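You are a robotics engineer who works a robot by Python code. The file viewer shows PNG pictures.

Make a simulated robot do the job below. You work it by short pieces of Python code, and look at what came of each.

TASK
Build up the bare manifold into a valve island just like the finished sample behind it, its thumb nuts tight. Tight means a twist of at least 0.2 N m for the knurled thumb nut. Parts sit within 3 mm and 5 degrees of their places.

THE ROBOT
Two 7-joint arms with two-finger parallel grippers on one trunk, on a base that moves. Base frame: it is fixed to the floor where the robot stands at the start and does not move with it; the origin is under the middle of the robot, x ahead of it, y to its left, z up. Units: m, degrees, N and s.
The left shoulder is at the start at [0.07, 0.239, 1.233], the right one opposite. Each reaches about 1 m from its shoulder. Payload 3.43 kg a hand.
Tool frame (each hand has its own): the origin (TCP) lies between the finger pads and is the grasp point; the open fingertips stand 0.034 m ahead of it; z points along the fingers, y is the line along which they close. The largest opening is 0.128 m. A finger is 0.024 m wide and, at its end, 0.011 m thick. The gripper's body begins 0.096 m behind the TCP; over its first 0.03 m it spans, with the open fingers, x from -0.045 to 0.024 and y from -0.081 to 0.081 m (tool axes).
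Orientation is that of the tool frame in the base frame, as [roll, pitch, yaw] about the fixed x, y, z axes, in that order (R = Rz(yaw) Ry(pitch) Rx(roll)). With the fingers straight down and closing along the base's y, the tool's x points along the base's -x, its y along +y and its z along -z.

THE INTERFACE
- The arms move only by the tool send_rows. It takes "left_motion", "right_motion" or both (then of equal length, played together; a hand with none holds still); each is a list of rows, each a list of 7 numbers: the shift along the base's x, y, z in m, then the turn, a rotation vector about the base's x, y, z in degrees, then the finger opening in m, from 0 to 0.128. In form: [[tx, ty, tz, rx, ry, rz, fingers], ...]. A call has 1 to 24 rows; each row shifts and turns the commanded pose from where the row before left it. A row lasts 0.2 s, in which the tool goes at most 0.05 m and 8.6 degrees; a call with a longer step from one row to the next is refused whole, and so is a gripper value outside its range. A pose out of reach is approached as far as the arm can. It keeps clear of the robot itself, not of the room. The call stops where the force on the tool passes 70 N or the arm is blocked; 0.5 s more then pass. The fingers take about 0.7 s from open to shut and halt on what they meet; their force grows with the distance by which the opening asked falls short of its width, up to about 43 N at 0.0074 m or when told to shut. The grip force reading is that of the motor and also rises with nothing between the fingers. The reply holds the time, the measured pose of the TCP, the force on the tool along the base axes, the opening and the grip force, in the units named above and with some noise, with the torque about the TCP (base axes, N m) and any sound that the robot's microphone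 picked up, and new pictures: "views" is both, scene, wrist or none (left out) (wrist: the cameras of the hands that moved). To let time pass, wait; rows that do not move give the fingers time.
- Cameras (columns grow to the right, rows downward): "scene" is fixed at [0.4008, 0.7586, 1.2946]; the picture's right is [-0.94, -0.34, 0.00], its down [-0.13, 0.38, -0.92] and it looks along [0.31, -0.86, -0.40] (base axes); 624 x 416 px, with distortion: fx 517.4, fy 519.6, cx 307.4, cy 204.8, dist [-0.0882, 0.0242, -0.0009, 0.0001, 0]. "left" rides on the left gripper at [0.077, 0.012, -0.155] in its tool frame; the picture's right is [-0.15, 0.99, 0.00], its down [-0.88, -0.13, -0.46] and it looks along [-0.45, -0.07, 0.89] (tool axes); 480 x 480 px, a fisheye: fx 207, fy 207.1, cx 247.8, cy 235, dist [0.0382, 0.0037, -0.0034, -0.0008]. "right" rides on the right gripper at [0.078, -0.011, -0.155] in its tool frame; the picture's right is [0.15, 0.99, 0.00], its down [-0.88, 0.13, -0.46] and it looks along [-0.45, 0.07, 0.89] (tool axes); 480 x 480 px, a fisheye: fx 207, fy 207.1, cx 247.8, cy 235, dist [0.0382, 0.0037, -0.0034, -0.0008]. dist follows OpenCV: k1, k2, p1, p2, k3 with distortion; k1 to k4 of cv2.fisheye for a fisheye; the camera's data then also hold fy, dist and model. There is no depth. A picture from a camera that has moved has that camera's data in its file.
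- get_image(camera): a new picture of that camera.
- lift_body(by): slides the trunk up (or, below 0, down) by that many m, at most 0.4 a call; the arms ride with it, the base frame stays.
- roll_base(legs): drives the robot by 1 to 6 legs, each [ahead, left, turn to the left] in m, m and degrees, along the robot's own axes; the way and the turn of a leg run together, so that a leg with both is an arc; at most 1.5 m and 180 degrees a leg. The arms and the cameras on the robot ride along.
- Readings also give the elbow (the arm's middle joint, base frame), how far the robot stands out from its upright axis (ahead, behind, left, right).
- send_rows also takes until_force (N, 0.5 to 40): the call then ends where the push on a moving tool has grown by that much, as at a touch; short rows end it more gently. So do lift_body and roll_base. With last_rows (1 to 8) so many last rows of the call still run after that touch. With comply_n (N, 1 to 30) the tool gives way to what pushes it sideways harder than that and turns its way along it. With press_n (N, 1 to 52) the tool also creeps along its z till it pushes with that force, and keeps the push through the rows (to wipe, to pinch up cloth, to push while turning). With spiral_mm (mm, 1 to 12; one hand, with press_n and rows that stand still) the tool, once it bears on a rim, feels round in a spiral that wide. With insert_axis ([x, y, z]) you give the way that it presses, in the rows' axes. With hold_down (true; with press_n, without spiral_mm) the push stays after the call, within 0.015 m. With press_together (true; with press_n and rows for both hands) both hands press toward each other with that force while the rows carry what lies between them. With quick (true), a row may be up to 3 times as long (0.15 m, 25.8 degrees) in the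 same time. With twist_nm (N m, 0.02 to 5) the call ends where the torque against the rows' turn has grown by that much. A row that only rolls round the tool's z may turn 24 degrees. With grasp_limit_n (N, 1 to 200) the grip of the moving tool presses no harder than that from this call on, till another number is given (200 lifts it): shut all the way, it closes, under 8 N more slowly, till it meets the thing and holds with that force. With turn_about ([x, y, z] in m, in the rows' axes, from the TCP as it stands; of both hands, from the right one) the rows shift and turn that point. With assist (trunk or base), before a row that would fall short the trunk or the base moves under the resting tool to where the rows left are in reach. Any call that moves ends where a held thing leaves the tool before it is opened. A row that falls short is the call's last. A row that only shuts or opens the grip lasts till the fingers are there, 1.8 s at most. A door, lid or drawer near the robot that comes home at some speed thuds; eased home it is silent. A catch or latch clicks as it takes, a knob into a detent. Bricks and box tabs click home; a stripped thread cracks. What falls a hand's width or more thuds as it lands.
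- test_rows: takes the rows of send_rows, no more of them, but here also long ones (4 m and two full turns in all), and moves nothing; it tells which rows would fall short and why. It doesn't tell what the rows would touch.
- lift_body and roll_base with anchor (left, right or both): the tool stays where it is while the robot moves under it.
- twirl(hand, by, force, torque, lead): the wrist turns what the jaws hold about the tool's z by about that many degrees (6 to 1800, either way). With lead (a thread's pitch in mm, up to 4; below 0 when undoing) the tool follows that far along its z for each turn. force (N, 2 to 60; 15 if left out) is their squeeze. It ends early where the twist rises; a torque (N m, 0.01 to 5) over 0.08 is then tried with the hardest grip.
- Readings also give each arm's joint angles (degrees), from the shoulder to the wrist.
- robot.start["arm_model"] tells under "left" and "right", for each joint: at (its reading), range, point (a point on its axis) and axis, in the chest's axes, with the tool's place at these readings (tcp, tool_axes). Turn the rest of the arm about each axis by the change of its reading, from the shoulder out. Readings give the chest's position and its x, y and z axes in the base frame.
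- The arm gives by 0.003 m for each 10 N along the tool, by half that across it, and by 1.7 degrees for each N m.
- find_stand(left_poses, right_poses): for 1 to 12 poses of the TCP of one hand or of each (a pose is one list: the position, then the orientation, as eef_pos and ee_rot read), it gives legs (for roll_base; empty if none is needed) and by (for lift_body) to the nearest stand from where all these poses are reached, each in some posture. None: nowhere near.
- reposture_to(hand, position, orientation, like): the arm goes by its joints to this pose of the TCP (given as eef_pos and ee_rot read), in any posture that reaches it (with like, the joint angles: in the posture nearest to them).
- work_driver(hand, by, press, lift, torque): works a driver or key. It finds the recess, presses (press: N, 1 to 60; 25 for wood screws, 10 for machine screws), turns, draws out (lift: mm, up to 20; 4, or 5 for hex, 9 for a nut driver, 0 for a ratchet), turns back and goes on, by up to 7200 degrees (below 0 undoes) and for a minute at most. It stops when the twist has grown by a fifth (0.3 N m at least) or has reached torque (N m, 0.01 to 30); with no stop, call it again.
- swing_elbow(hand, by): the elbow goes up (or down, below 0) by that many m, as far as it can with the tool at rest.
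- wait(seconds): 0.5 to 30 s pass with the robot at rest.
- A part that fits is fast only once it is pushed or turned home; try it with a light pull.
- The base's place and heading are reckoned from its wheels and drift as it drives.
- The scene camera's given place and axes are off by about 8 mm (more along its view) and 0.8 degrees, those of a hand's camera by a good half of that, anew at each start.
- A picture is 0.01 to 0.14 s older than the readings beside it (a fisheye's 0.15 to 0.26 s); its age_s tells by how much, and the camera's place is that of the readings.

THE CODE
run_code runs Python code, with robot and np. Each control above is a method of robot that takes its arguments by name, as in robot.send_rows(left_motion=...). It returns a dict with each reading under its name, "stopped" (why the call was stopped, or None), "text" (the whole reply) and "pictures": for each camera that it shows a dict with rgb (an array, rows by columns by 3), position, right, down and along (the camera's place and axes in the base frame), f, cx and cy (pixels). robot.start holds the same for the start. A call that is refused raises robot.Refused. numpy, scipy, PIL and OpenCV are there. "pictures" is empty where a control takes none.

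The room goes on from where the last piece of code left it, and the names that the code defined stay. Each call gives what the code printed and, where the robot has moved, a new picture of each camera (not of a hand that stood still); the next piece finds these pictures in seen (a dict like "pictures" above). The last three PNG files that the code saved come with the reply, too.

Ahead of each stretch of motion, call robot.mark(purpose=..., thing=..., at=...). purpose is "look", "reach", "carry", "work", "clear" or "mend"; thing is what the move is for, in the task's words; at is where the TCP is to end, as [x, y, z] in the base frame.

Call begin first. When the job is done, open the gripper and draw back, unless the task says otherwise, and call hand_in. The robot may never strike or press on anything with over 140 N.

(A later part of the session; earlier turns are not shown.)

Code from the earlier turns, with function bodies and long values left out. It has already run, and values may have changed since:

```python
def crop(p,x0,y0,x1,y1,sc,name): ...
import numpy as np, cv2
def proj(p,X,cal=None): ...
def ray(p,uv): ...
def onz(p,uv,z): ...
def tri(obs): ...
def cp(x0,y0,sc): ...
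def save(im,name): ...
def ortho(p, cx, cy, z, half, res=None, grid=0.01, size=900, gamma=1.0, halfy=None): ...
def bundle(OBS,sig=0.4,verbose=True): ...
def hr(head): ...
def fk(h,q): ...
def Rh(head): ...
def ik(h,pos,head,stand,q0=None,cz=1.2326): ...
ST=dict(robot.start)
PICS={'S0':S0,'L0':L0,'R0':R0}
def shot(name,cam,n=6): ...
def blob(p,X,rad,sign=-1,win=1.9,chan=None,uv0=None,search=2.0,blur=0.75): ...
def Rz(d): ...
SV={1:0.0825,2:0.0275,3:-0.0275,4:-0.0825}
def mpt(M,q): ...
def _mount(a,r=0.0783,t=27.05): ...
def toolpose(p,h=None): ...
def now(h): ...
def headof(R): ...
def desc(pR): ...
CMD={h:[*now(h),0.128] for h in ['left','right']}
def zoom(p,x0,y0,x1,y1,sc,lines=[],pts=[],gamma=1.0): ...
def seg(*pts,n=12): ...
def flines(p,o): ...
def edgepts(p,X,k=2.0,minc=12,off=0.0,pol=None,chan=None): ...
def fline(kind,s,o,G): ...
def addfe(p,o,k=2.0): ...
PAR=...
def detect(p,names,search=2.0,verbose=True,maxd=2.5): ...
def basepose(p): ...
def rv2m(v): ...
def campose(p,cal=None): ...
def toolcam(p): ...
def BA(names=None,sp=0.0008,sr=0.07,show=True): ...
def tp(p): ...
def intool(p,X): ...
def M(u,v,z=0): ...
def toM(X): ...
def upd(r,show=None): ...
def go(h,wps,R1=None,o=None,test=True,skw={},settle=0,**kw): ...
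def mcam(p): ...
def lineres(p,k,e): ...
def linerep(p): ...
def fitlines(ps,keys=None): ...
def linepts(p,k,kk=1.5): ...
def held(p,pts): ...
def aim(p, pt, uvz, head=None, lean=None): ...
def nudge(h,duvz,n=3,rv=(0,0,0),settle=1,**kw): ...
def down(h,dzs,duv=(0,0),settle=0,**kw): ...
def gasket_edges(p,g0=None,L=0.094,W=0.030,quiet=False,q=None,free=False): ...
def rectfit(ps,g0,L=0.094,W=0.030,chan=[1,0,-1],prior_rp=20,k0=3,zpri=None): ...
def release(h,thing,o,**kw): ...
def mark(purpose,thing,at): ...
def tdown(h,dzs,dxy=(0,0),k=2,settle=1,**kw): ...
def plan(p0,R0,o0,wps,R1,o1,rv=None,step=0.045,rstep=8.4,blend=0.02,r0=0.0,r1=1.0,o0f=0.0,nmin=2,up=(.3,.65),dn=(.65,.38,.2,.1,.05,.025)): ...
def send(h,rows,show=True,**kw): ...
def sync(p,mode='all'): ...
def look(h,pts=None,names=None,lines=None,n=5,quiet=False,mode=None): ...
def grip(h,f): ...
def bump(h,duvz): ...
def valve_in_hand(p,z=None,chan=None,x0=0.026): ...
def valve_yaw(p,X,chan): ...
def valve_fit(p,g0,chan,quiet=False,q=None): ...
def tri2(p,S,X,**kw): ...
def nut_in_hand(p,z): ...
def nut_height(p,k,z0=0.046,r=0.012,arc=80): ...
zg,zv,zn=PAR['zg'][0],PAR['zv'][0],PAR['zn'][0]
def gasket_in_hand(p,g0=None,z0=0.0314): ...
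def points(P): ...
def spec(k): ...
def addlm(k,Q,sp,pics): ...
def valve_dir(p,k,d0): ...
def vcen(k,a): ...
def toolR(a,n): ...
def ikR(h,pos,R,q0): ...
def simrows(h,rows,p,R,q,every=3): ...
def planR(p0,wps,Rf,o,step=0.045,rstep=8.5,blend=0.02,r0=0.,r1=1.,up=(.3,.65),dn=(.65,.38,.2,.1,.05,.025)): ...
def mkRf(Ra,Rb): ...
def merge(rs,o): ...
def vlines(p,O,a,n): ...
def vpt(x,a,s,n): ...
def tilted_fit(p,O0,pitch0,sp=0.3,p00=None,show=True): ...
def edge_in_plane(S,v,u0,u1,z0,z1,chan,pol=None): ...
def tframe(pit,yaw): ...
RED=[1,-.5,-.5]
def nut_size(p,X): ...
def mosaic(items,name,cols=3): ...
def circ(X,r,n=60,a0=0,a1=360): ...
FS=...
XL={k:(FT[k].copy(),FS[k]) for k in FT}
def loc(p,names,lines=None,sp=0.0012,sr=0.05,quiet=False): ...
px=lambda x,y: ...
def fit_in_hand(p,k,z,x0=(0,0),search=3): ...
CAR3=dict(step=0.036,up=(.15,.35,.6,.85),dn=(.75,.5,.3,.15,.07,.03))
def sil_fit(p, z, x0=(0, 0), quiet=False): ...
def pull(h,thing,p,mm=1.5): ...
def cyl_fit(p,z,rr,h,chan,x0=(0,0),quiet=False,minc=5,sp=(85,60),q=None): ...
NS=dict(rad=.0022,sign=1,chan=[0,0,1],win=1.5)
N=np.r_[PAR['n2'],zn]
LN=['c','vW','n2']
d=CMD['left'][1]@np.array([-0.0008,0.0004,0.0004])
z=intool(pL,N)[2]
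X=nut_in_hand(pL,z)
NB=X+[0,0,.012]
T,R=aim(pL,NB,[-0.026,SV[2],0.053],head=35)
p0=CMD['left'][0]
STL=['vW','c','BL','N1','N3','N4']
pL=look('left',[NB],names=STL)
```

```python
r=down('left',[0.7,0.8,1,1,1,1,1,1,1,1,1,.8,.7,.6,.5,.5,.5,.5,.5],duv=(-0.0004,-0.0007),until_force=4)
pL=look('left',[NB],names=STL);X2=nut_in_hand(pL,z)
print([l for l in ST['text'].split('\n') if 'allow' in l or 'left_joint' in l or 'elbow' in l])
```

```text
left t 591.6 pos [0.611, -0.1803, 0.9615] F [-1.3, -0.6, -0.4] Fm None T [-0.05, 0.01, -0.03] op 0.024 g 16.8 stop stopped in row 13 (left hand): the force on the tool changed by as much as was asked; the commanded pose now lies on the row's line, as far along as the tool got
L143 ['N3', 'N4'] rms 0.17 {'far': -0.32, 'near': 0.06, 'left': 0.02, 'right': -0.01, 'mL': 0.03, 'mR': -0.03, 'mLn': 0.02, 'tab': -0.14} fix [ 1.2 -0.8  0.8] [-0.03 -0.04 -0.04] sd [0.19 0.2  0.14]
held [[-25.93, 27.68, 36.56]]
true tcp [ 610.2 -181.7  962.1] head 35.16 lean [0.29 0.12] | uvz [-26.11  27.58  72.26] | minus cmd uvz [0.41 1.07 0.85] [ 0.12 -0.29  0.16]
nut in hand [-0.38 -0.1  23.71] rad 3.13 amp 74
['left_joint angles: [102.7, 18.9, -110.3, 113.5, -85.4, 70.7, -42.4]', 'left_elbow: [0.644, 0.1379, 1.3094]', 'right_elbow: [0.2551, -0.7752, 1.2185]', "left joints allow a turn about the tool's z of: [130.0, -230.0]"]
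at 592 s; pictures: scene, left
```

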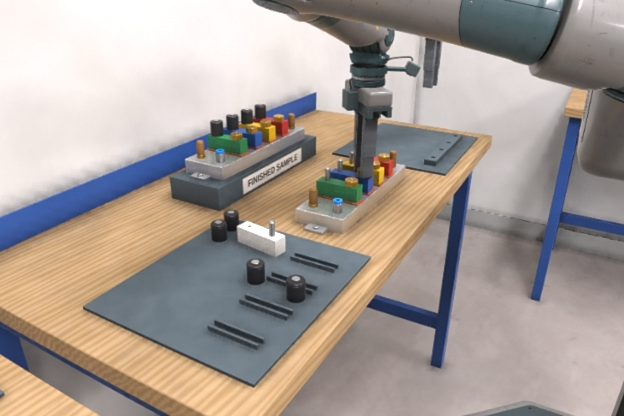

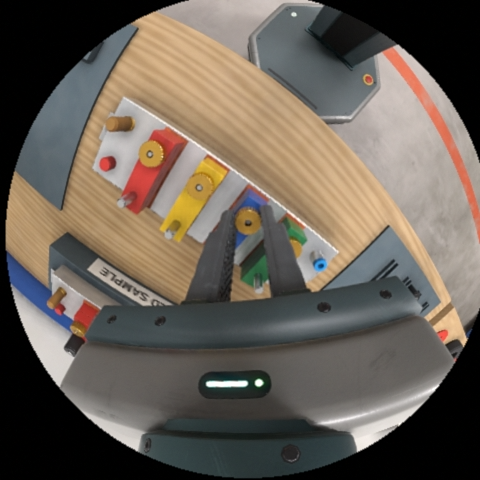

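```python
mark('work','thumb nut',M(-0.026,SV[2],0.069))
r=upd(robot.twirl(hand='left',by=1800,force=15,torque=0.33,lead=0.8),'left')
print(r['text'][-120:])
pL=look('left',[NB],names=STL,mode='all');CMD['left'][2]=ST['left_opening']
for k in(2,4,3,1): nut_height(pL,k,.045,arc=60)
print(ST['left_joint angles'])
for k in ['cA','cB','cC','cD','vW']: print(k,np.round(toM(np.r_[PAR[k],0.8989])*1000,1))
save(ortho(PICS['L2'],0.76,0.07,0.896,0.11,size=900,grid=0.02),'a.png')
```

```text
left t 649.0 pos [0.6128, -0.1817, 0.9567] F [0.2, -0.6, -0.4] Fm [-0.45, 0.03, -0.36] T [0.0, 0.0, -0.04] op 0.0382 g 0.1 stop None
  extra {'fingers rolled': 1370.0, 'strokes': 9}
st axes: [[0.9825, -0.1864, -0.004], [0.1864, 0.9825, 0.0014], [0.0037, -0.0021, 1.0]]
fingers rolled: 1370.0
strokes: 9
L144 ['cD', 'BL', 'N1'] rms 0.09 {'far': -0.03, 'near': -0.01, 'left': -0.09, 'mL': -0.04, 'tab': -0.01} fix [ 0.4 -0.3  0.5] [ 0.01 -0.03 -0.01] sd [0.17 0.18 0.18]
held [[-25.0, 27.53, 32.47]]
true tcp [ 611.4 -182.   958.1] head -74.93 lean [-0.2  -0.01] | uvz [-24.86  27.57  68.18] | minus cmd uvz [ 1.66  1.06 -3.23] [  -0.19    0.13 -109.93]
nut 2 rim z 43.62 50
nut 4 rim z 45.00 0
nut 3 rim z 44.00 50
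nut 1 rim z 45.01 49
[83.4, 21.6, -87.1, 113.1, -95.6, 92.8, -153.1]
cA [-82.7 385.3   9. ]
cB [ -6.1 376.4   9. ]
cC [127.1 297.9   9. ]
cD [132.6 254.4   9. ]
vW [ 73.2 280.1   9. ]
at 649 s; pictures: scene, left, a.png
```

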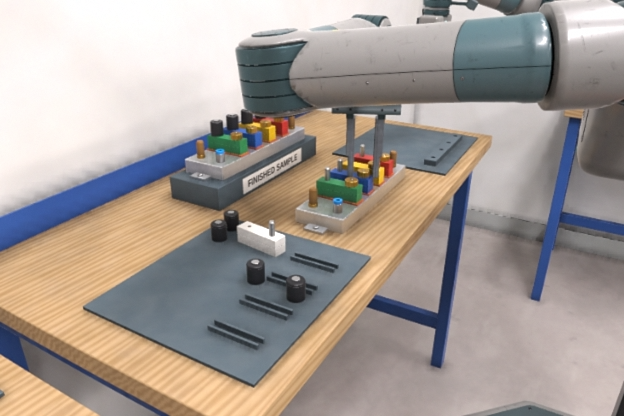

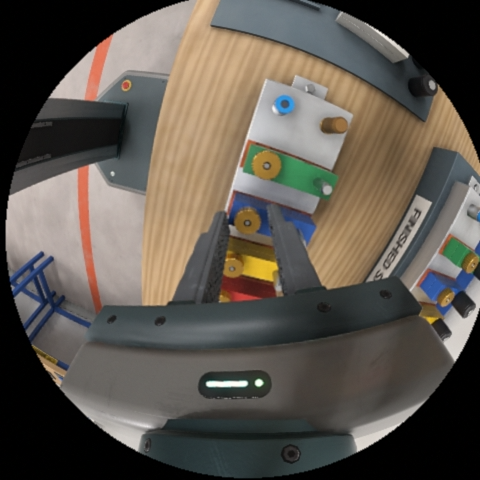

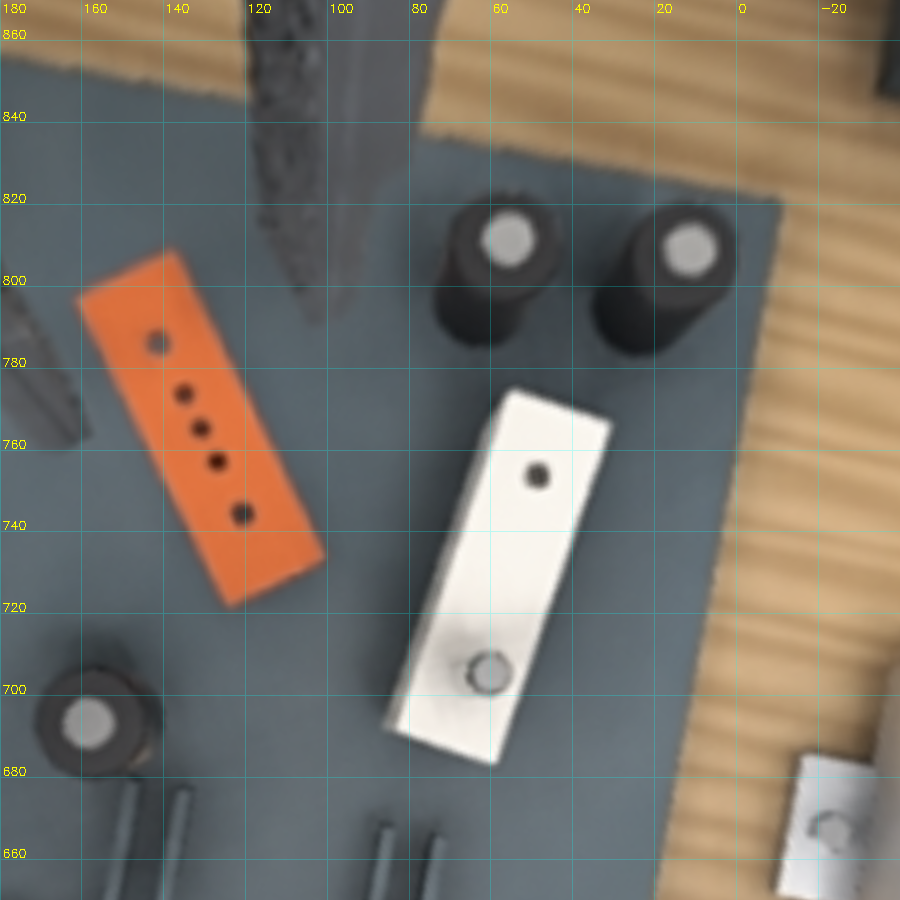

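```python
r=upd(robot.twirl(hand='left',by=600,force=15,torque=0.33,lead=0.8),'left')
print(r['text'][-120:])
pL=look('left',[NB],names=STL,mode='all');CMD['left'][2]=ST['left_opening']
for k in(2,4,3,1): nut_height(pL,k,.045,arc=60)
print([l for l in ST['text'].split('\n') if 'allow' in l or 'left_joint' in l or 'elbow' in l])
```

```text
left t 676.7 pos [0.6121, -0.1813, 0.9586] F [-1.3, -0.2, -0.3] Fm [-0.13, 0.03, -0.03] T [-0.01, 0.01, 0.03] op 0.0384 g 0.1 stop the twist at the wrist rose to the torque asked for
  extra {'fingers rolled': 212.0, 'strokes': 5}
], [0.0036, -0.0021, 1.0]]
fingers rolled: 212.0
strokes: 5
stopped: the twist at the wrist rose to the torque asked for
L145 ['cD', 'N4'] rms 0.08 {'far': 0.07, 'near': -0.18, 'right': -0.22, 'mL': -0.01, 'mR': 0.04, 'mRn': -0.18, 'tab': 0.08} fix [-1.1  0.2  0.3] [ 0.   -0.01  0.07] sd [0.19 0.23 0.13]
held [[-25.83, 27.04, 33.7]]
true tcp [ 610.6 -182.5  959.3] head 128.70 lean [-0.4   0.28] | uvz [-25.57  26.9   69.4 ] | minus cmd uvz [-0.71 -0.67  1.22] [  -0.74    0.42 -156.36]
nut 2 rim z 43.98 47
nut 4 rim z 43.60 45
nut 3 rim z 42.40 50
nut 1 rim z 47.07 8
['left_joint angles: [75.3, 20.4, -77.0, 112.8, -99.7, 102.4, 49.3]', 'left_elbow: [0.6386, 0.1516, 1.1323]', 'right_elbow: [0.2551, -0.7752, 1.2185]']
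at 677 s; pictures: scene, left
```

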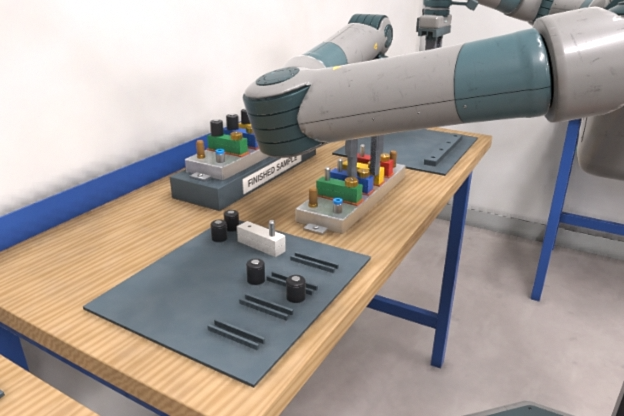

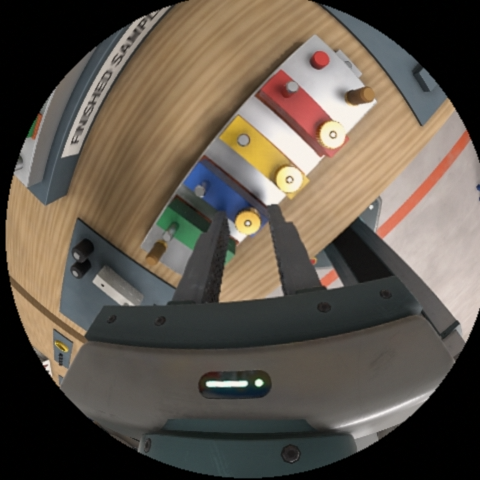

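```python
XL['N2']=(M(-.026,SV[2],.044),NS)
zc=float(PAR['zc'][0])
def coil_in_hand(p,z,x0=(0,0)):
    q=toolcam(p);b=blob(q,[x0[0],x0[1],z],search=3,**spec('cA'));X=onz(q,b['uv'],z);print('coil in hand',np.round(X*1000,2),'rad %.2f amp %.0f err %.1f'%(b['rad']*1000,b['amp'],b['err']));return X
C=np.r_[PAR['cD'],zc];G=C+[0,0,.0135]
p0=CMD['left'][0]
mark('reach','coil',G)
go('left',[np.r_[p0[:2],1.002],M(.04,.12,.108),np.r_[G[:2],0.975],np.r_[G[:2],0.942]],86,0.0384,settle=1,r0=0.12,r1=0.9,step=0.04)
pL=look('left',None,names=['c','vW','BL','N1'],lines=['mL','left','far'])
Xm=intool(pL,C);z=Xm[2];print(np.round(Xm*1000,2));X=coil_in_hand(pL,z,Xm)
```

```text
left t 680.1 pos [0.8092, 0.0141, 0.9403] F [0.2, -0.3, 0.1] Fm None T [0.01, 0.01, -0.01] op 0.0384 g 0.1 stop None
L146 ['cC', 'cD', 'BL'] rms 0.18 {'mL': 0.15, 'left': -0.08, 'far': -0.53} fix [-0.5 -0.5  0.5] [0.01 0.01 0.03] sd [0.21 0.21 0.22]
true tcp [808.4  13.9 941.6] head 86.32 lean [-0.14 -0.06] | uvz [133.28 255.89  51.71] | minus cmd uvz [ 0.67  1.53 -0.42] [-0.06  0.14  0.32]
[ 1.39  0.75 42.74]
coil in hand [ 1.48  0.39 42.74] rad 6.02 amp 73 err 2.8
at 680 s; pictures: scene, left
```

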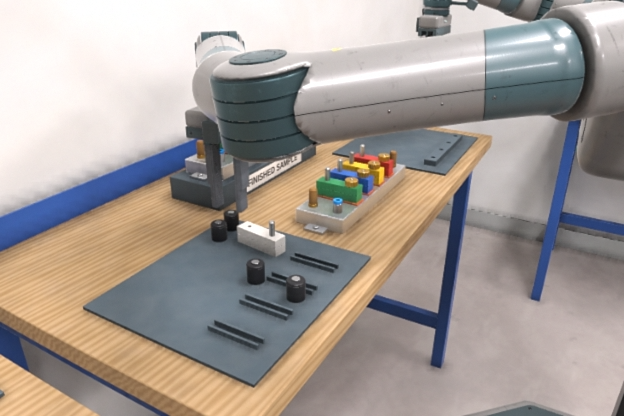

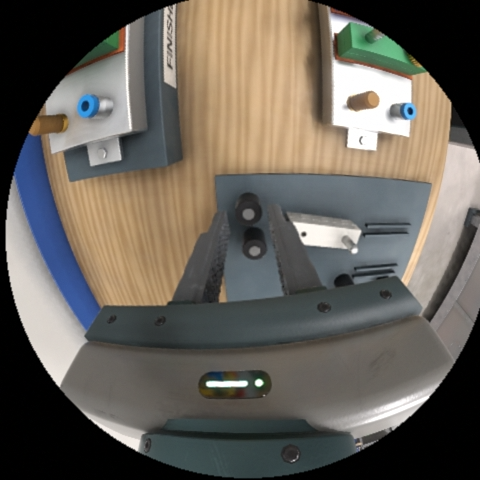

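```python
LL=['mL','left','far']
r=tdown('left',[5,5,5,5,5,3,1.3,0.7],(0.0007,0.0002),settle=1,until_force=4)
pL=look('left',None,names=['c','vW','BL','N1'],lines=LL);Xm=intool(pL,C);z=Xm[2];X=coil_in_hand(pL,z,Xm)
assert not r['stopped'] and abs(X[1])<.0015
r=grip('left',20)
pL=look('left',None,names=['cA','cB','cC','vW','BL','N1'],lines=LL);Xm=intool(pL,C);print(np.round(Xm*1000,2));z=Xm[2];X=coil_in_hand(pL,z,Xm)
SF=cyl_fit(pL,z+.002,.013,.031,[.3,.59,.11],x0=X,minc=4)
q=toolcam(pL);save(zoom(pL,205,185,295,275,10,lines=[proj(q,circ(X+[0,0,.002],.013)),proj(q,circ(X+[0,0,.033],.013))],gamma=.6),'a.png')
```

```text
left t 682.1 pos [0.8068, 0.0119, 0.9103] F [-0.7, -0.3, 0.6] Fm None T [0.0, 0.03, -0.01] op 0.0384 g 0.1 stop None
L147 ['cC', 'cD', 'BL'] rms 0.11 {'mL': 0.09, 'left': -0.02, 'far': -0.67} fix [-0.2 -1.1 -0.4] [ 0.02 -0.01  0.06] sd [0.18 0.19 0.19]
true tcp [806.5  12.2 912.2] head 86.36 lean [-0.14 -0.03] | uvz [131.72 253.9   22.3 ] | minus cmd uvz [-0.77  0.26  0.17] [-0.03  0.14  0.36]
coil in hand [-0.41 -0.98 13.32] rad 5.99 amp 79 err 3.4
left t 683.9 pos [0.8067, 0.0118, 0.9103] F [-1.1, 0.2, 0.5] Fm [0.18, -0.01, 0.1] T [0.0, -0.04, 0.01] op 0.027 g 16.9 stop None
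L148 ['cC', 'vW', 'BL'] rms 0.11 {'mL': 0.02, 'left': -0.06, 'far': -0.75} fix [-0.4  0.1 -0.9] [ 0.03 -0.02  0.07] sd [0.18 0.2  0.18]
true tcp [806.7  12.4 911.7] head 86.33 lean [-0.18 -0.33] | uvz [131.88 254.14  21.78] | minus cmd uvz [-0.61  0.5  -0.35] [-0.33  0.18  0.33]
[-0.2  -0.79 12.8 ]
coil in hand [-0.3  -0.15 12.8 ] rad 6.12 amp 71 err 4.4
top/bottom in hand [[-1.2, -0.5, 14.8], [0.29, -0.23, 45.8]]
at 684 s; pictures: scene, left, a.png
```

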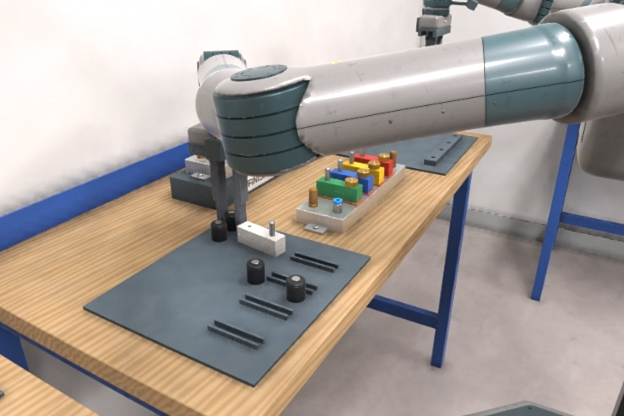

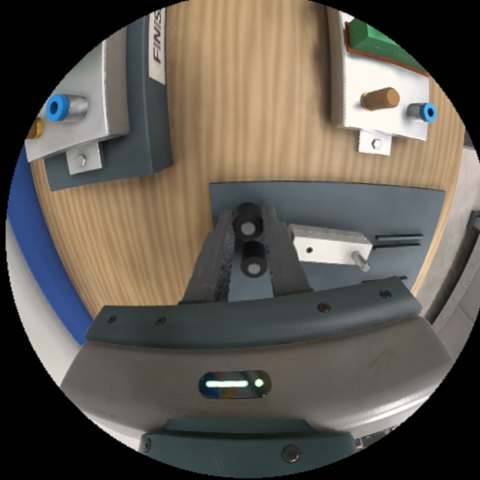

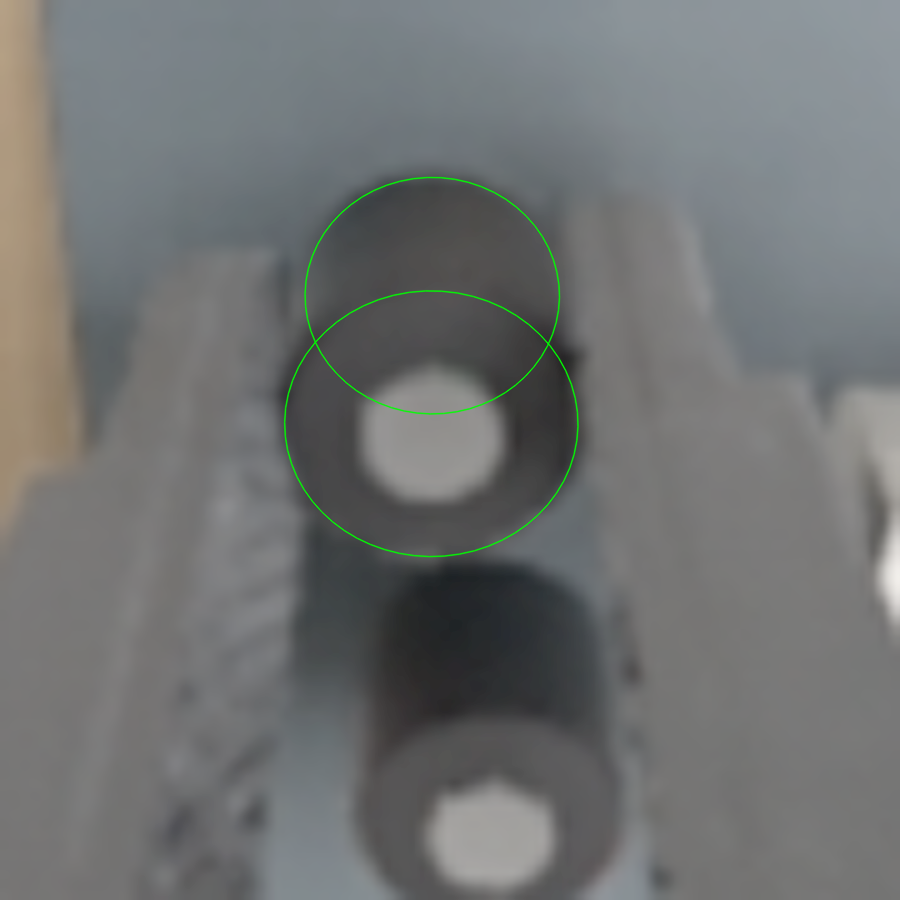

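```python
CB=X+[0,0,.0327]
sync(pL,'all')
T,R=aim(pL,CB,[0.026,SV[4],0.067],head=45)
p0=CMD['left'][0]
mark('carry','coil',M(0.026,SV[4],0.0785))
CAR4=dict(CAR3,step=0.034,up=(.08,.2,.4,.6,.85))
r=go('left',[p0+[0,0,.022],M(.10,.10,.078),M(.06,-.03,.12),np.r_[T[:2],T[2]+.007],T],R,settle=1,blend=0.025,r0=.15,r1=.85,**CAR4)
STL=['BL','N1','N2','N3','N4','oA','oB']
pL=look('left',[CB],names=STL);X2=coil_in_hand(pL,z,X)
def tubes(p,ks):
    q=mcam(p)
    for k in ks:
        b=blob(q,[.026,SV[k],.0585],rad=.0042,sign=1,chan=[1,0,0] if k<3 else [0.,0.2,1],win=1.35,search=2)
        if b: print(' tube',k,np.round(onz(q,b['uv'],.0585)*1000,2),round(b['amp']),round(b['err'],1))
for n in ['L145','L143','R128','R134','R123']:
    print(n);tubes(PICS[n],(1,2,3,4))
```

```text
true tcp [806.7  12.4 911.7] head 86.33 lean [-0.18 -0.33] | uvz [131.88 254.14  21.78] | minus cmd uvz [-0.61  0.5  -0.35] [-0.33  0.18  0.33]
left t 688.1 pos [0.6408, -0.3005, 1.0036] F [-0.3, 0.2, -1.1] Fm None T [0.02, 0.0, 0.01] op 0.027 g 17.1 stop None
L149 ['oA'] rms 0.04 {'far': 0.15, 'near': -0.15, 'right': 0.01, 'mL': 0.09, 'mR': -0.09, 'mLn': 0.04, 'mRn': -0.19, 'tab': 0.01} fix [ 1.7 -1.5 -0.6] [ 0.04 -0.02  0.01] sd [0.26 0.27 0.24]
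held [[27.63, -84.25, 68.31]]
true tcp [ 642.4 -301.4 1003.7] head 44.87 lean [ 0.06 -0.25] | uvz [ 27.26 -84.23 113.81] | minus cmd uvz [ 1.55 -1.56  1.31] [-0.25 -0.06 -0.13]
coil in hand [-0.37 -0.1  12.8 ] rad 6.07 amp 94 err 5.0
L145
 tube 1 [26.21 82.39 58.5 ] 34 8.7
 tube 2 [26.94 26.66 58.5 ] 54 15.3
 tube 3 [ 25.68 -27.13  58.5 ] 99 8.4
 tube 4 [ 26.04 -83.79  58.5 ] 98 25.5
L143
 tube 1 [26.99 82.83 58.5 ] 17 5.9
 tube 2 [28.88 24.56 58.5 ] 3 1.5
 tube 3 [ 25.36 -27.53  58.5 ] 77 8.5
 tube 4 [ 25.68 -82.96  58.5 ] 73 13.5
R128
 tube 1 [33.32 79.88 58.5 ] -115 13.0
 tube 2 [40.11 18.08 58.5 ] 32 7.3
 tube 3 [ 25.53 -27.82  58.5 ] 73 13.3
 tube 4 [ 25.66 -83.2   58.5 ] 81 12.1
R134
 tube 1 [23.3 73.7 58.5] 372 20.1
 tube 2 [25.32 23.82 58.5 ] -26 6.3
 tube 3 [ 24.77 -27.52  58.5 ] 52 12.3
 tube 4 [ 20.42 -71.69  58.5 ] 14 6.8
R123
 tube 1 [26.9  81.93 58.5 ] 39 11.4
 tube 2 [26.42 27.31 58.5 ] 27 10.3
 tube 3 [ 44.68 -12.15  58.5 ] -70 15.3
 tube 4 [ 49.12 -73.11  58.5 ] -107 22.0
at 688 s; pictures: scene, left
```

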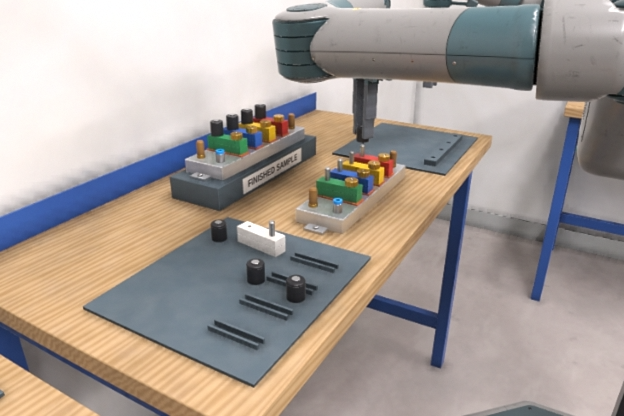

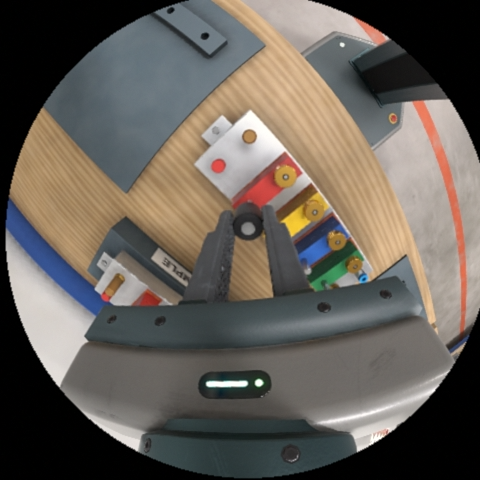

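```python
XL['RD']=(M(.026,-.14,.014),dict(FS['rd'],chan=RED));XL['SR']=(M(-.026,-.14,.036),FS['sA'])
down('left',[2,2,1.5,0.7],duv=(-0.0010,0.0006),until_force=4,settle=1)
pL=look('left',[CB],names=STL)
def chk(p):
    q=mcam(p)
    for k in ['N1','N2','N3','N4','RD','BL']:
        Q=toM(XL[k][0]);b=blob(q,Q,search=2,**XL[k][1])
        if b and b['amp']>25: print('  ',k,np.round((onz(q,b['uv'],Q[2])-Q)[:2]*1000,2),'amp',round(b['amp']),'err',round(b['err'],1),'rad',round(b['rad']*1000,2))
chk(pL)
q=mcam(pL);save(zoom(q,195,115,355,260,6,lines=[proj(q,circ([.026,-.14,.014],.008)),proj(q,circ([-.026,-.14,.036],.0065)),proj(q,circ([-.026,SV[4],.044],.012)),proj(q,circ([-.026,SV[3],.044],.012))]),'a.png')
```

```text
left t 689.7 pos [0.6415, -0.2993, 0.9955] F [-0.2, 0.6, 0.0] Fm None T [-0.03, -0.02, 0.02] op 0.027 g 16.7 stop None
L150 ['N3', 'oA'] rms 0.11 {'far': -0.03, 'near': -0.14, 'right': 0.06, 'mL': 0.04, 'mR': -0.06, 'mLn': 0.03, 'mRn': -0.12, 'tab': 0.09} fix [-0.8 -1.4 -0.4] [ 0.02 -0.01  0.01] sd [0.24 0.23 0.19]
held [[26.42, -84.03, 60.48]]
true tcp [ 641.2 -301.   995.9] head 44.85 lean [ 0.13 -0.19] | uvz [ 26.01 -84.06 105.98] | minus cmd uvz [ 1.3  -2.   -0.32] [-0.19 -0.13 -0.15]
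   N1 [-0.21 -0.44] amp 45 err 6.3 rad 1.39
   N2 [-0.1   0.01] amp 74 err 6.4 rad 1.12
   N3 [0.19 0.12] amp 100 err 4.5 rad 1.73
   N4 [ 0.09 -0.05] amp 120 err 4.9 rad 1.68
   RD [-0.69 -0.22] amp 113 err 9.6 rad 8.01
at 690 s; pictures: scene, left, a.png
```

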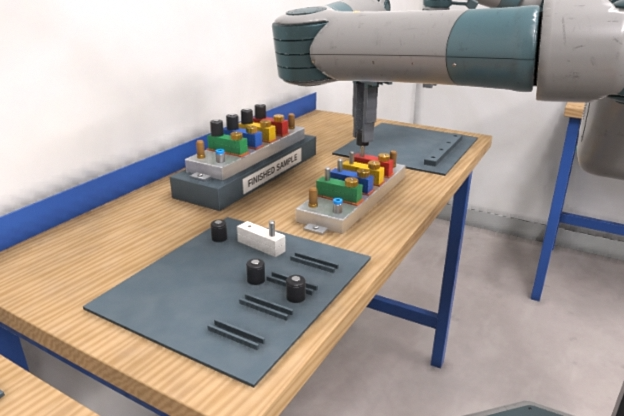

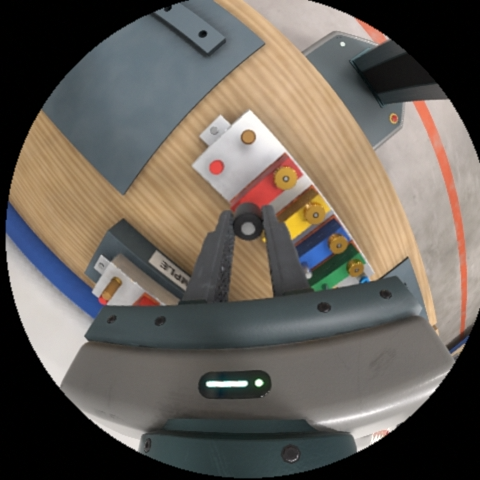

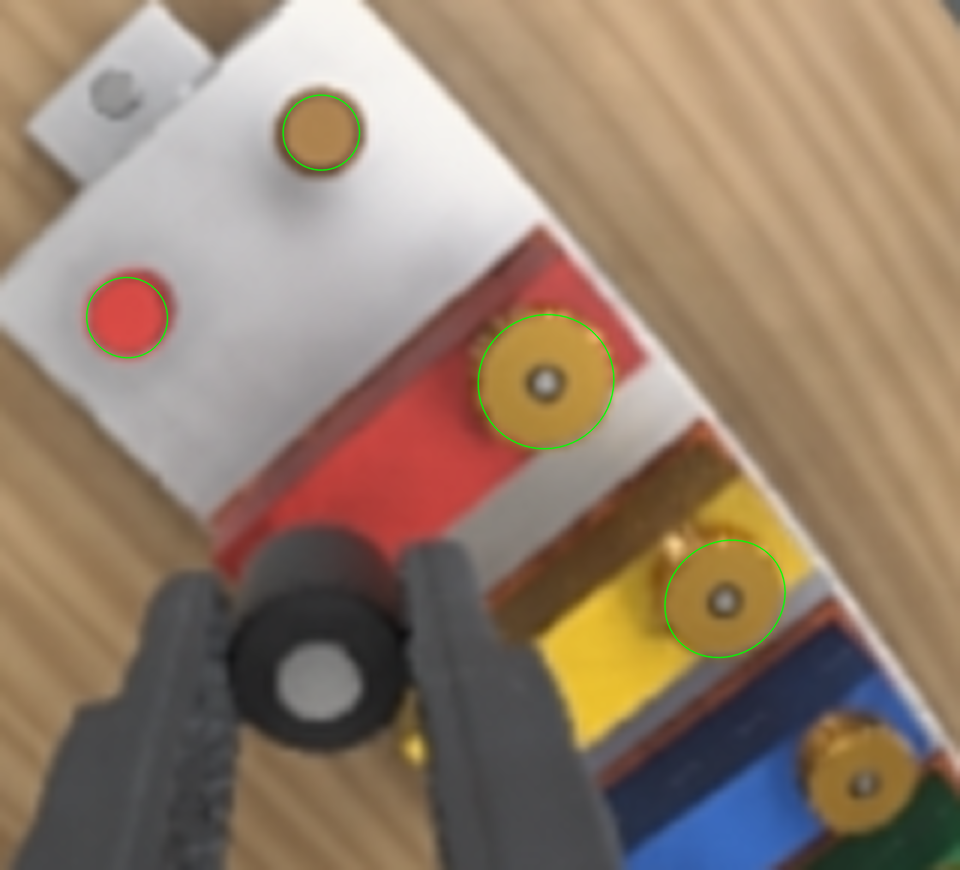

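```python
NS['rad']=.0019;NS['win']=1.7
r=down('left',[0.2,0.3,0.6,.8,1,1,1.5,2,3,3,3,3,2.5,2,1.5,1,1,.8,.7,.6,.5,.5,.5],duv=(-0.0004,0.0009),until_force=7)
pL=look('left',[CB],names=STL);X2=coil_in_hand(pL,z,X)
S=shot('S30','scene');crop(S,335,125,405,195,12,'a.png')
```

```text
left t 694.9 pos [0.6409, -0.2994, 0.9682] F [-0.4, -2.2, 0.8] Fm None T [0.02, 0.03, 0.02] op 0.027 g 16.6 stop stopped in row 23 (left hand): the force on the tool changed by as much as was asked; the commanded pose now lies on the row's line, as far along as the tool got
  extra {'heard': 'snap'}
L151 ['N2', 'N3', 'N4', 'oA'] rms 0.15 {'far': -0.47, 'near': -0.07, 'right': 0.09, 'mL': 0.11, 'mR': -0.0, 'mLn': -0.04, 'mRn': -0.14, 'tab': 0.07} fix [-0.2 -0.8 -0.3] [ 0.02 -0.01 -0.05] sd [0.19 0.18 0.16]
held [[26.0, -83.17, 33.35]]
true tcp [ 641.  -300.   968.7] head 44.86 lean [ 0.02 -0.25] | uvz [ 25.66 -83.14  78.85] | minus cmd uvz [ 1.35 -1.98  3.55] [-0.25 -0.02 -0.14]
coil in hand [-0.33 -0.11 12.8 ] rad 6.10 amp 90 err 5.5
at 695 s; pictures: scene, left, a.png
```

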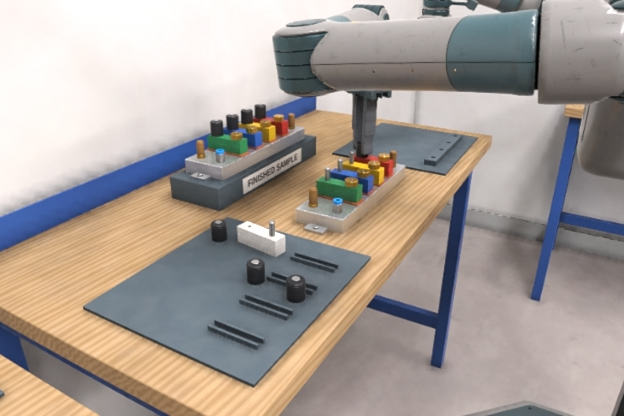

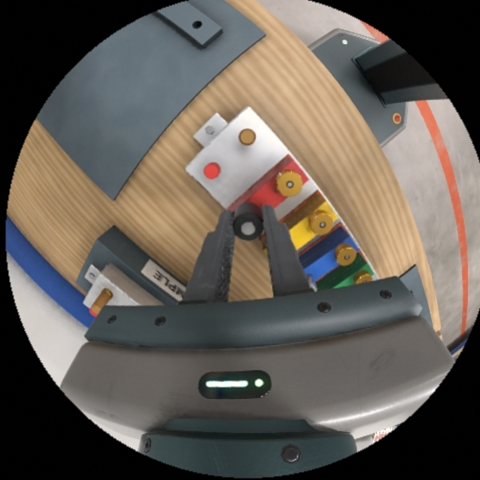

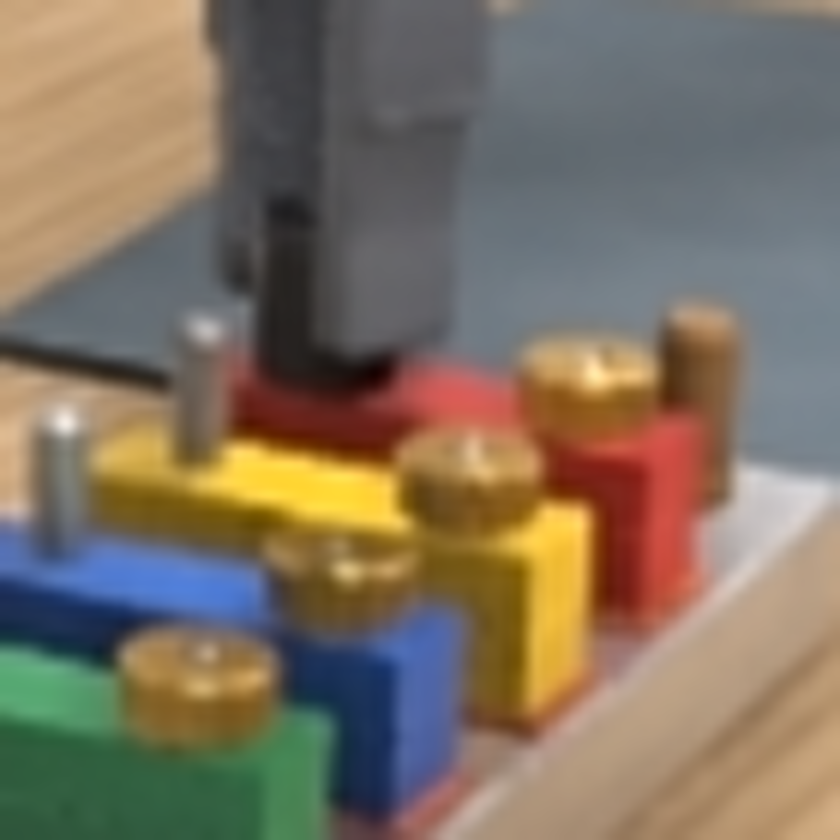

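```python
ok=pull('left','coil',pL)
if ok:
    release('left','coil',0.039)
    C=np.r_[PAR['cC'],zc];G=C+[0,0,.013]
    p0=CMD['left'][0]
    mark('reach','coil',G)
    go('left',[np.r_[p0[:2],1.01],M(.06,.0,.118),np.r_[G[:2],0.972],np.r_[G[:2],0.942]],40,0.039,settle=1,r0=0.12,r1=0.9,step=0.042,blend=0.015)
    pL=look('left',None,names=['cA','cB','cC','vW','BL','N1'],lines=LL)
    Xm=intool(pL,C);z=Xm[2];print(np.round(Xm*1000,2));X=coil_in_hand(pL,z,Xm)
    print('white valve corner in tool',np.round(intool(pL,np.array([.775,.055,zv]))*1000,1))
```

```text
true tcp [ 641.  -300.   968.7] head 44.86 lean [ 0.02 -0.25] | uvz [ 25.66 -83.14  78.85] | minus cmd uvz [ 1.35 -1.98  3.55] [-0.25 -0.02 -0.14]
left t 696.0 pos [0.6409, -0.2994, 0.9682] F [1.1, -6.2, -4.5] Fm [0.73, -5.22, -4.48] T [-0.03, 0.0, -0.03] op 0.027 g 16.9 stop None
pull: force -4.5 N, rose 0.0 mm
left t 697.6 pos [0.641, -0.2992, 0.968] F [-0.6, 0.6, 0.3] Fm [-0.45, -1.25, 0.12] T [-0.04, 0.01, 0.02] op 0.0388 g 0.2 stop None
left t 701.3 pos [0.8115, 0.0583, 0.9452] F [0.2, 0.2, -0.2] Fm None T [0.02, 0.01, -0.01] op 0.0388 g 0.0 stop None
L152 ['cB', 'cC', 'vW'] rms 0.06 {'mL': 0.11, 'left': -0.39, 'far': -0.23} fix [-1.1 -0.3 -0. ] [0.01 0.02 0.02] sd [0.19 0.18 0.18]
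true tcp [810.7  58.  945.1] head 39.78 lean [0.25 0.24] | uvz [127.56 299.66  55.25] | minus cmd uvz [0.42 1.79 3.12] [ 0.24 -0.25 -0.22]
[ 1.93 -0.84 46.26]
coil in hand [ 1.82 -0.85 46.26] rad 5.95 amp 96 err 2.7
white valve corner in tool [29.6 20.6 49. ]
at 701 s; pictures: scene, left
```

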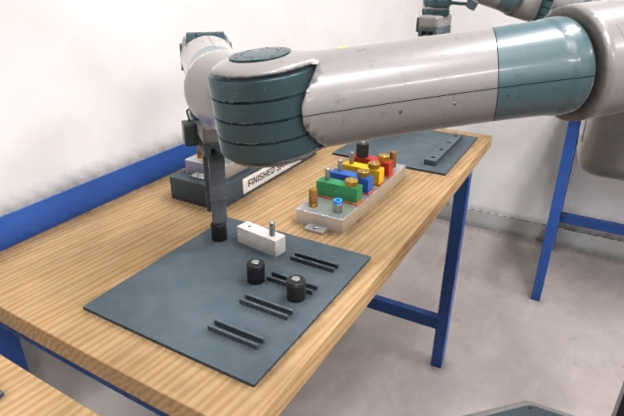

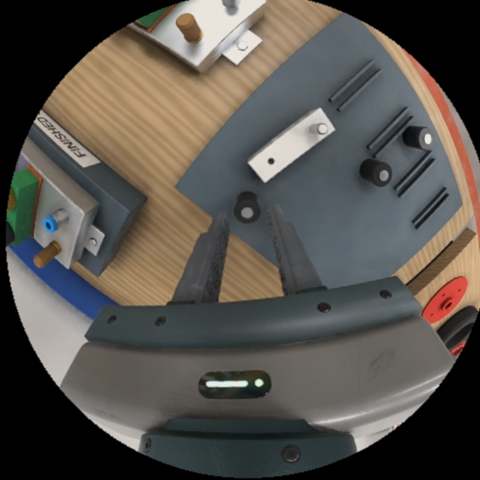

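```python
r=tdown('left',[5,5,5,5,5,4.5,2,1],(0.0007,-0.0004),settle=1,until_force=4)
pL=look('left',None,names=['cA','cB','cC','vW','BL','N1'],lines=LL);Xm=intool(pL,C);z=Xm[2];X=coil_in_hand(pL,z,Xm)
assert not r['stopped'] and abs(X[1])<.0015
r=grip('left',20)
pL=look('left',None,names=['cA','cB','vW','BL','N1'],lines=LL);Xm=intool(pL,C);print(np.round(Xm*1000,2));z=Xm[2];X=coil_in_hand(pL,z,Xm)
```

```text
left t 703.4 pos [0.8102, 0.0578, 0.9111] F [-0.3, -0.2, 0.2] Fm None T [0.0, 0.0, 0.02] op 0.0388 g 0.1 stop None
L153 ['cC', 'vW'] rms 0.08 {'mL': 0.11, 'far': -0.06} fix [-0.2 -0.1 -0.5] [ 0.02 -0.01 -0.04] sd [0.17 0.17 0.23]
true tcp [809.8  57.9 911.7] head 39.82 lean [0.31 0.21] | uvz [126.71 299.41  21.82] | minus cmd uvz [-0.3   2.33  2.19] [ 0.21 -0.31 -0.18]
coil in hand [ 1.01 -1.2  12.84] rad 6.00 amp 99 err 4.3
left t 704.6 pos [0.8103, 0.058, 0.9111] F [0.3, 0.1, -0.1] Fm [-0.1, -0.07, 0.14] T [0.01, -0.05, -0.01] op 0.0272 g 21.1 stop None
L154 ['cB', 'vW'] rms 0.13 {'mL': 0.08, 'far': -0.23} fix [-0.7  0.1 -0.9] [0.03 0.   0.01] sd [0.17 0.17 0.19]
true tcp [809.6  58.  911.5] head 39.78 lean [0.17 0.33] | uvz [126.5  299.53  21.58] | minus cmd uvz [-0.51  2.46  1.95] [ 0.33 -0.17 -0.22]
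[ 0.94 -1.59 12.59]
coil in hand [ 0.18 -0.03 12.59] rad 5.99 amp 92 err 4.6
at 705 s; pictures: scene, left
```

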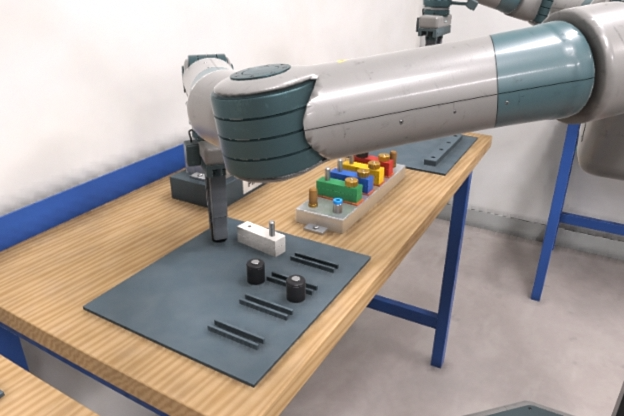

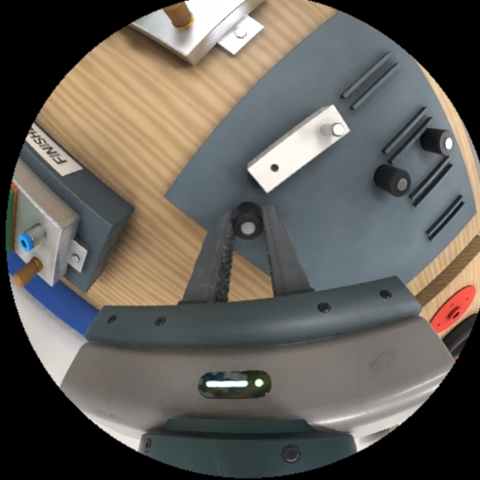

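```python
TU={4:(25.9,-83.0),3:(25.7,-27.5),2:(26.2,27.3),1:(26.3,82.4)}
CB=X+[0,0,.0327]
sync(pL,'all')
T,R=aim(pL,CB,[TU[3][0]/1000,TU[3][1]/1000,0.068],head=40)
p0=CMD['left'][0]
mark('carry','coil',M(0.026,SV[3],0.0785))
r=go('left',[p0+[0,0,.034],M(.105,.14,.082),M(.06,.025,.12),np.r_[T[:2],T[2]+.007],T],R,settle=1,blend=0.02,**CAR4)
STL=['BL','N1','N2','N3','N4','oA','oB']
pL=look('left',[CB],names=STL);X2=coil_in_hand(pL,z,X);chk(pL)
```

```text
true tcp [809.6  58.  911.5] head 39.78 lean [0.17 0.33] | uvz [126.5  299.53  21.58] | minus cmd uvz [-0.51  2.46  1.95] [ 0.33 -0.17 -0.22]
left t 708.9 pos [0.6519, -0.2471, 1.0031] F [-0.6, 0.4, -1.2] Fm None T [-0.01, -0.01, 0.01] op 0.0272 g 20.7 stop None
L155 ['N3', 'N4', 'oA'] rms 0.06 {'far': -0.07, 'near': -0.07, 'left': -0.42, 'right': -0.31, 'mL': 0.06, 'mR': -0.02, 'mLn': -0.02, 'tab': -0.01} fix [-0.8 -0.8  1.5] [-0.03 -0.   -0.02] sd [0.21 0.2  0.16]
held [[26.27, -29.51, 69.21]]
true tcp [ 651.5 -247.  1004.4] head 39.77 lean [-0.02 -0.29] | uvz [ 26.33 -29.13 114.5 ] | minus cmd uvz [ 0.54 -1.79  1.21] [-0.29  0.02 -0.23]
coil in hand [ 0.16 -0.06 12.59] rad 6.00 amp 95 err 4.6
   N1 [0.26 0.45] amp 82 err 3.1 rad 1.13
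   N2 [0.24 0.16] amp 122 err 4.9 rad 1.16
   N3 [ 0.07 -0.07] amp 125 err 4.2 rad 1.78
   N4 [ 0.13 -0.07] amp 133 err 8.9 rad 1.84
   RD [-0.61  0.49] amp 112 err 10.9 rad 7.88
   BL [-0.11  0.06] amp 129 err 19.0 rad 0.97
at 709 s; pictures: scene, left
```

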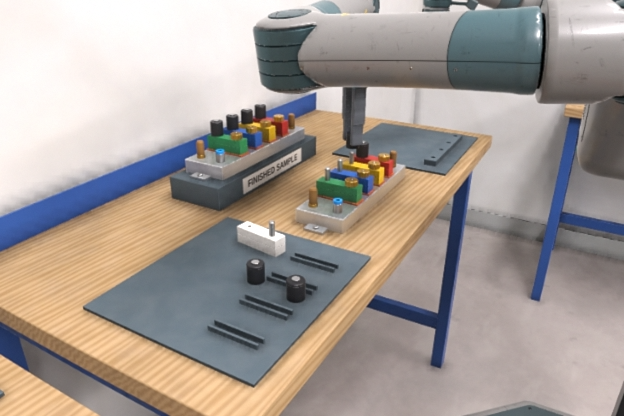

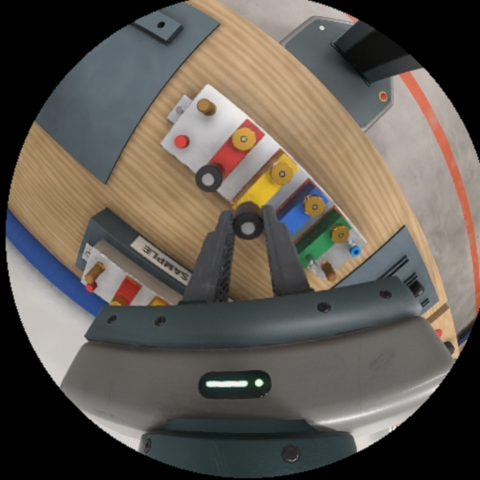

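```python
down('left',[2,2,1.5,0.7],duv=(-0.0004,0.0015),until_force=4,settle=1)
pL=look('left',[CB],names=STL)
def coiltops(p,ks):
    q=mcam(p)
    for k in ks:
        b=blob(q,[.026,SV[k],.066],search=2,**spec('cA'))
        if b: print(' coil',k,np.round(onz(q,b['uv'],.066)*1000,2),round(b['amp']),round(b['err'],1))
coiltops(pL,[4])
```

```text
left t 710.1 pos [0.6512, -0.2445, 0.9968] F [0.3, 0.6, -1.1] Fm None T [-0.03, 0.01, -0.01] op 0.0272 g 20.7 stop None
L156 ['N2', 'N3', 'N4'] rms 0.08 {'far': -0.05, 'near': -0.1, 'left': -0.12, 'right': -0.18, 'mL': 0.11, 'mR': 0.08, 'mLn': -0.05, 'tab': 0.05} fix [-0.2 -0.4 -0.2] [ 0.01 -0.02 -0.08] sd [0.2  0.18 0.16]
held [[25.88, -27.91, 63.12]]
true tcp [ 651.4 -245.4  998.3] head 39.80 lean [-0.03 -0.31] | uvz [ 25.95 -27.51 108.41] | minus cmd uvz [ 0.57 -1.67  1.32] [-0.31  0.03 -0.2 ]
 coil 4 [ 26.09 -82.95  66.  ] 108 4.1
at 710 s; pictures: scene, left
```

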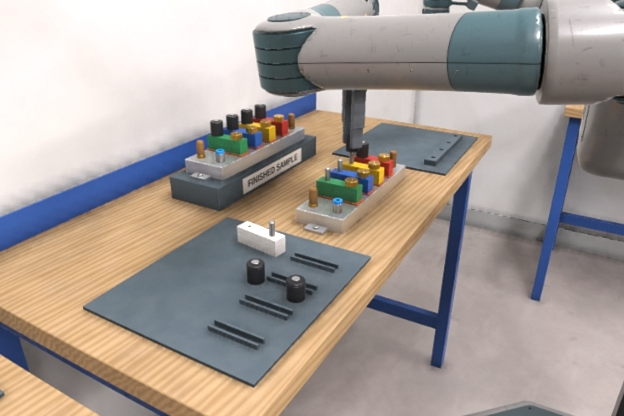

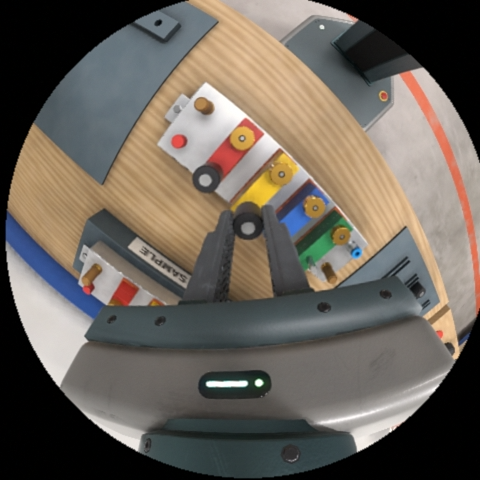

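```python
def coil_rows(zb):
    tot=zb-33+4.0;a=[.8,1.2,1.2,1.2,1.2,1.5,2];b=[2.5,2,1.5,1,1,.8,.7,.6,.6,.5,.5]
    m=tot-sum(a)-sum(b);n=int(np.ceil(m/3.5));return a+[m/n]*n+b
r=down('left',coil_rows(63.1),duv=(-0.0001,0.0003),until_force=7)
pL=look('left',[CB],names=STL);X2=coil_in_hand(pL,z,X)
```

```text
left t 714.6 pos [0.6513, -0.2436, 0.9669] F [2.4, -2.0, -0.4] Fm None T [0.07, -0.01, -0.02] op 0.0272 g 21.1 stop stopped in row 20 (left hand): the force on the tool changed by as much as was asked; the commanded pose now lies on the row's line, as far along as the tool got
  extra {'heard': 'snap'}
L157 ['N2', 'N3', 'N4'] rms 0.07 {'far': -0.01, 'near': -0.06, 'left': -0.06, 'right': -0.15, 'mL': 0.06, 'mR': 0.08, 'mLn': -0.05, 'tab': 0.07} fix [ 0.2 -1.4  0.5] [-0.01  0.01 -0.05] sd [0.18 0.16 0.14]
held [[25.58, -27.45, 33.65]]
true tcp [ 651.1 -244.9  968.8] head 39.75 lean [ 0.1  -0.23] | uvz [ 25.55 -27.12  78.94] | minus cmd uvz [ 0.27 -1.58  4.95] [-0.23 -0.1  -0.25]
coil in hand [ 0.33 -0.09 12.59] rad 6.05 amp 92 err 4.5
at 715 s; pictures: scene, left
```

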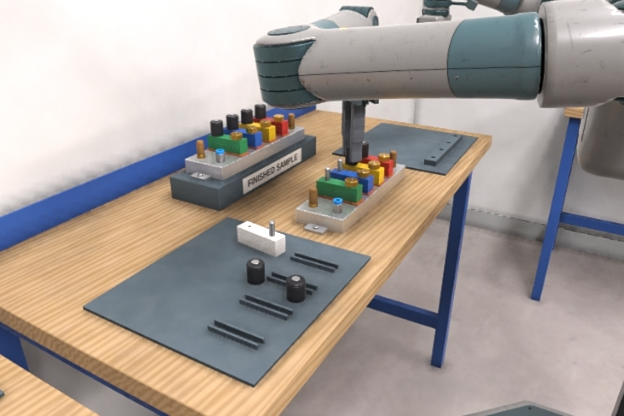

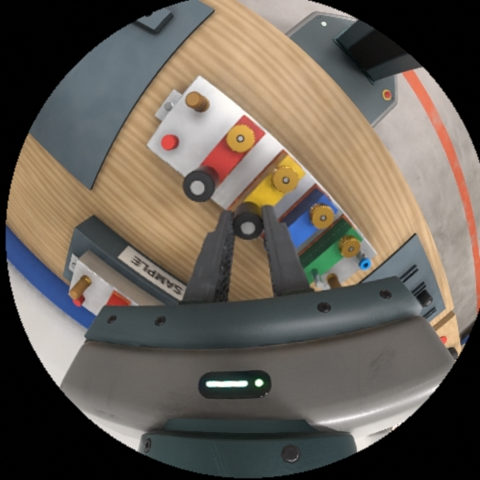

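```python
ok=pull('left','coil',pL)
if ok:
    release('left','coil',0.039)
    C=np.r_[PAR['cB'],zc];G=C+[0,0,.013]
    p0=CMD['left'][0]
    mark('reach','coil',G)
    go('left',[np.r_[p0[:2],1.01],M(.015,.12,.113),np.r_[G[:2],0.978],np.r_[G[:2],0.942]],40,0.039,settle=1,step=0.042,blend=0.015)
    LL=['mL','mLn','tab','left']
    pL=look('left',None,names=['cA','cB','vW','BL','N1'],lines=LL)
    Xm=intool(pL,C);z=Xm[2];print(np.round(Xm*1000,2));X=coil_in_hand(pL,z,Xm)
```

```text
true tcp [ 651.1 -244.9  968.8] head 39.75 lean [ 0.1  -0.23] | uvz [ 25.55 -27.12  78.94] | minus cmd uvz [ 0.27 -1.58  4.95] [-0.23 -0.1  -0.25]
left t 715.8 pos [0.6513, -0.2436, 0.9669] F [1.7, -2.3, -2.3] Fm [2.4, -2.72, -2.12] T [0.0, -0.01, -0.03] op 0.0272 g 20.8 stop None
pull: force -2.1 N, rose 0.0 mm
at 716 s; pictures: scene
```

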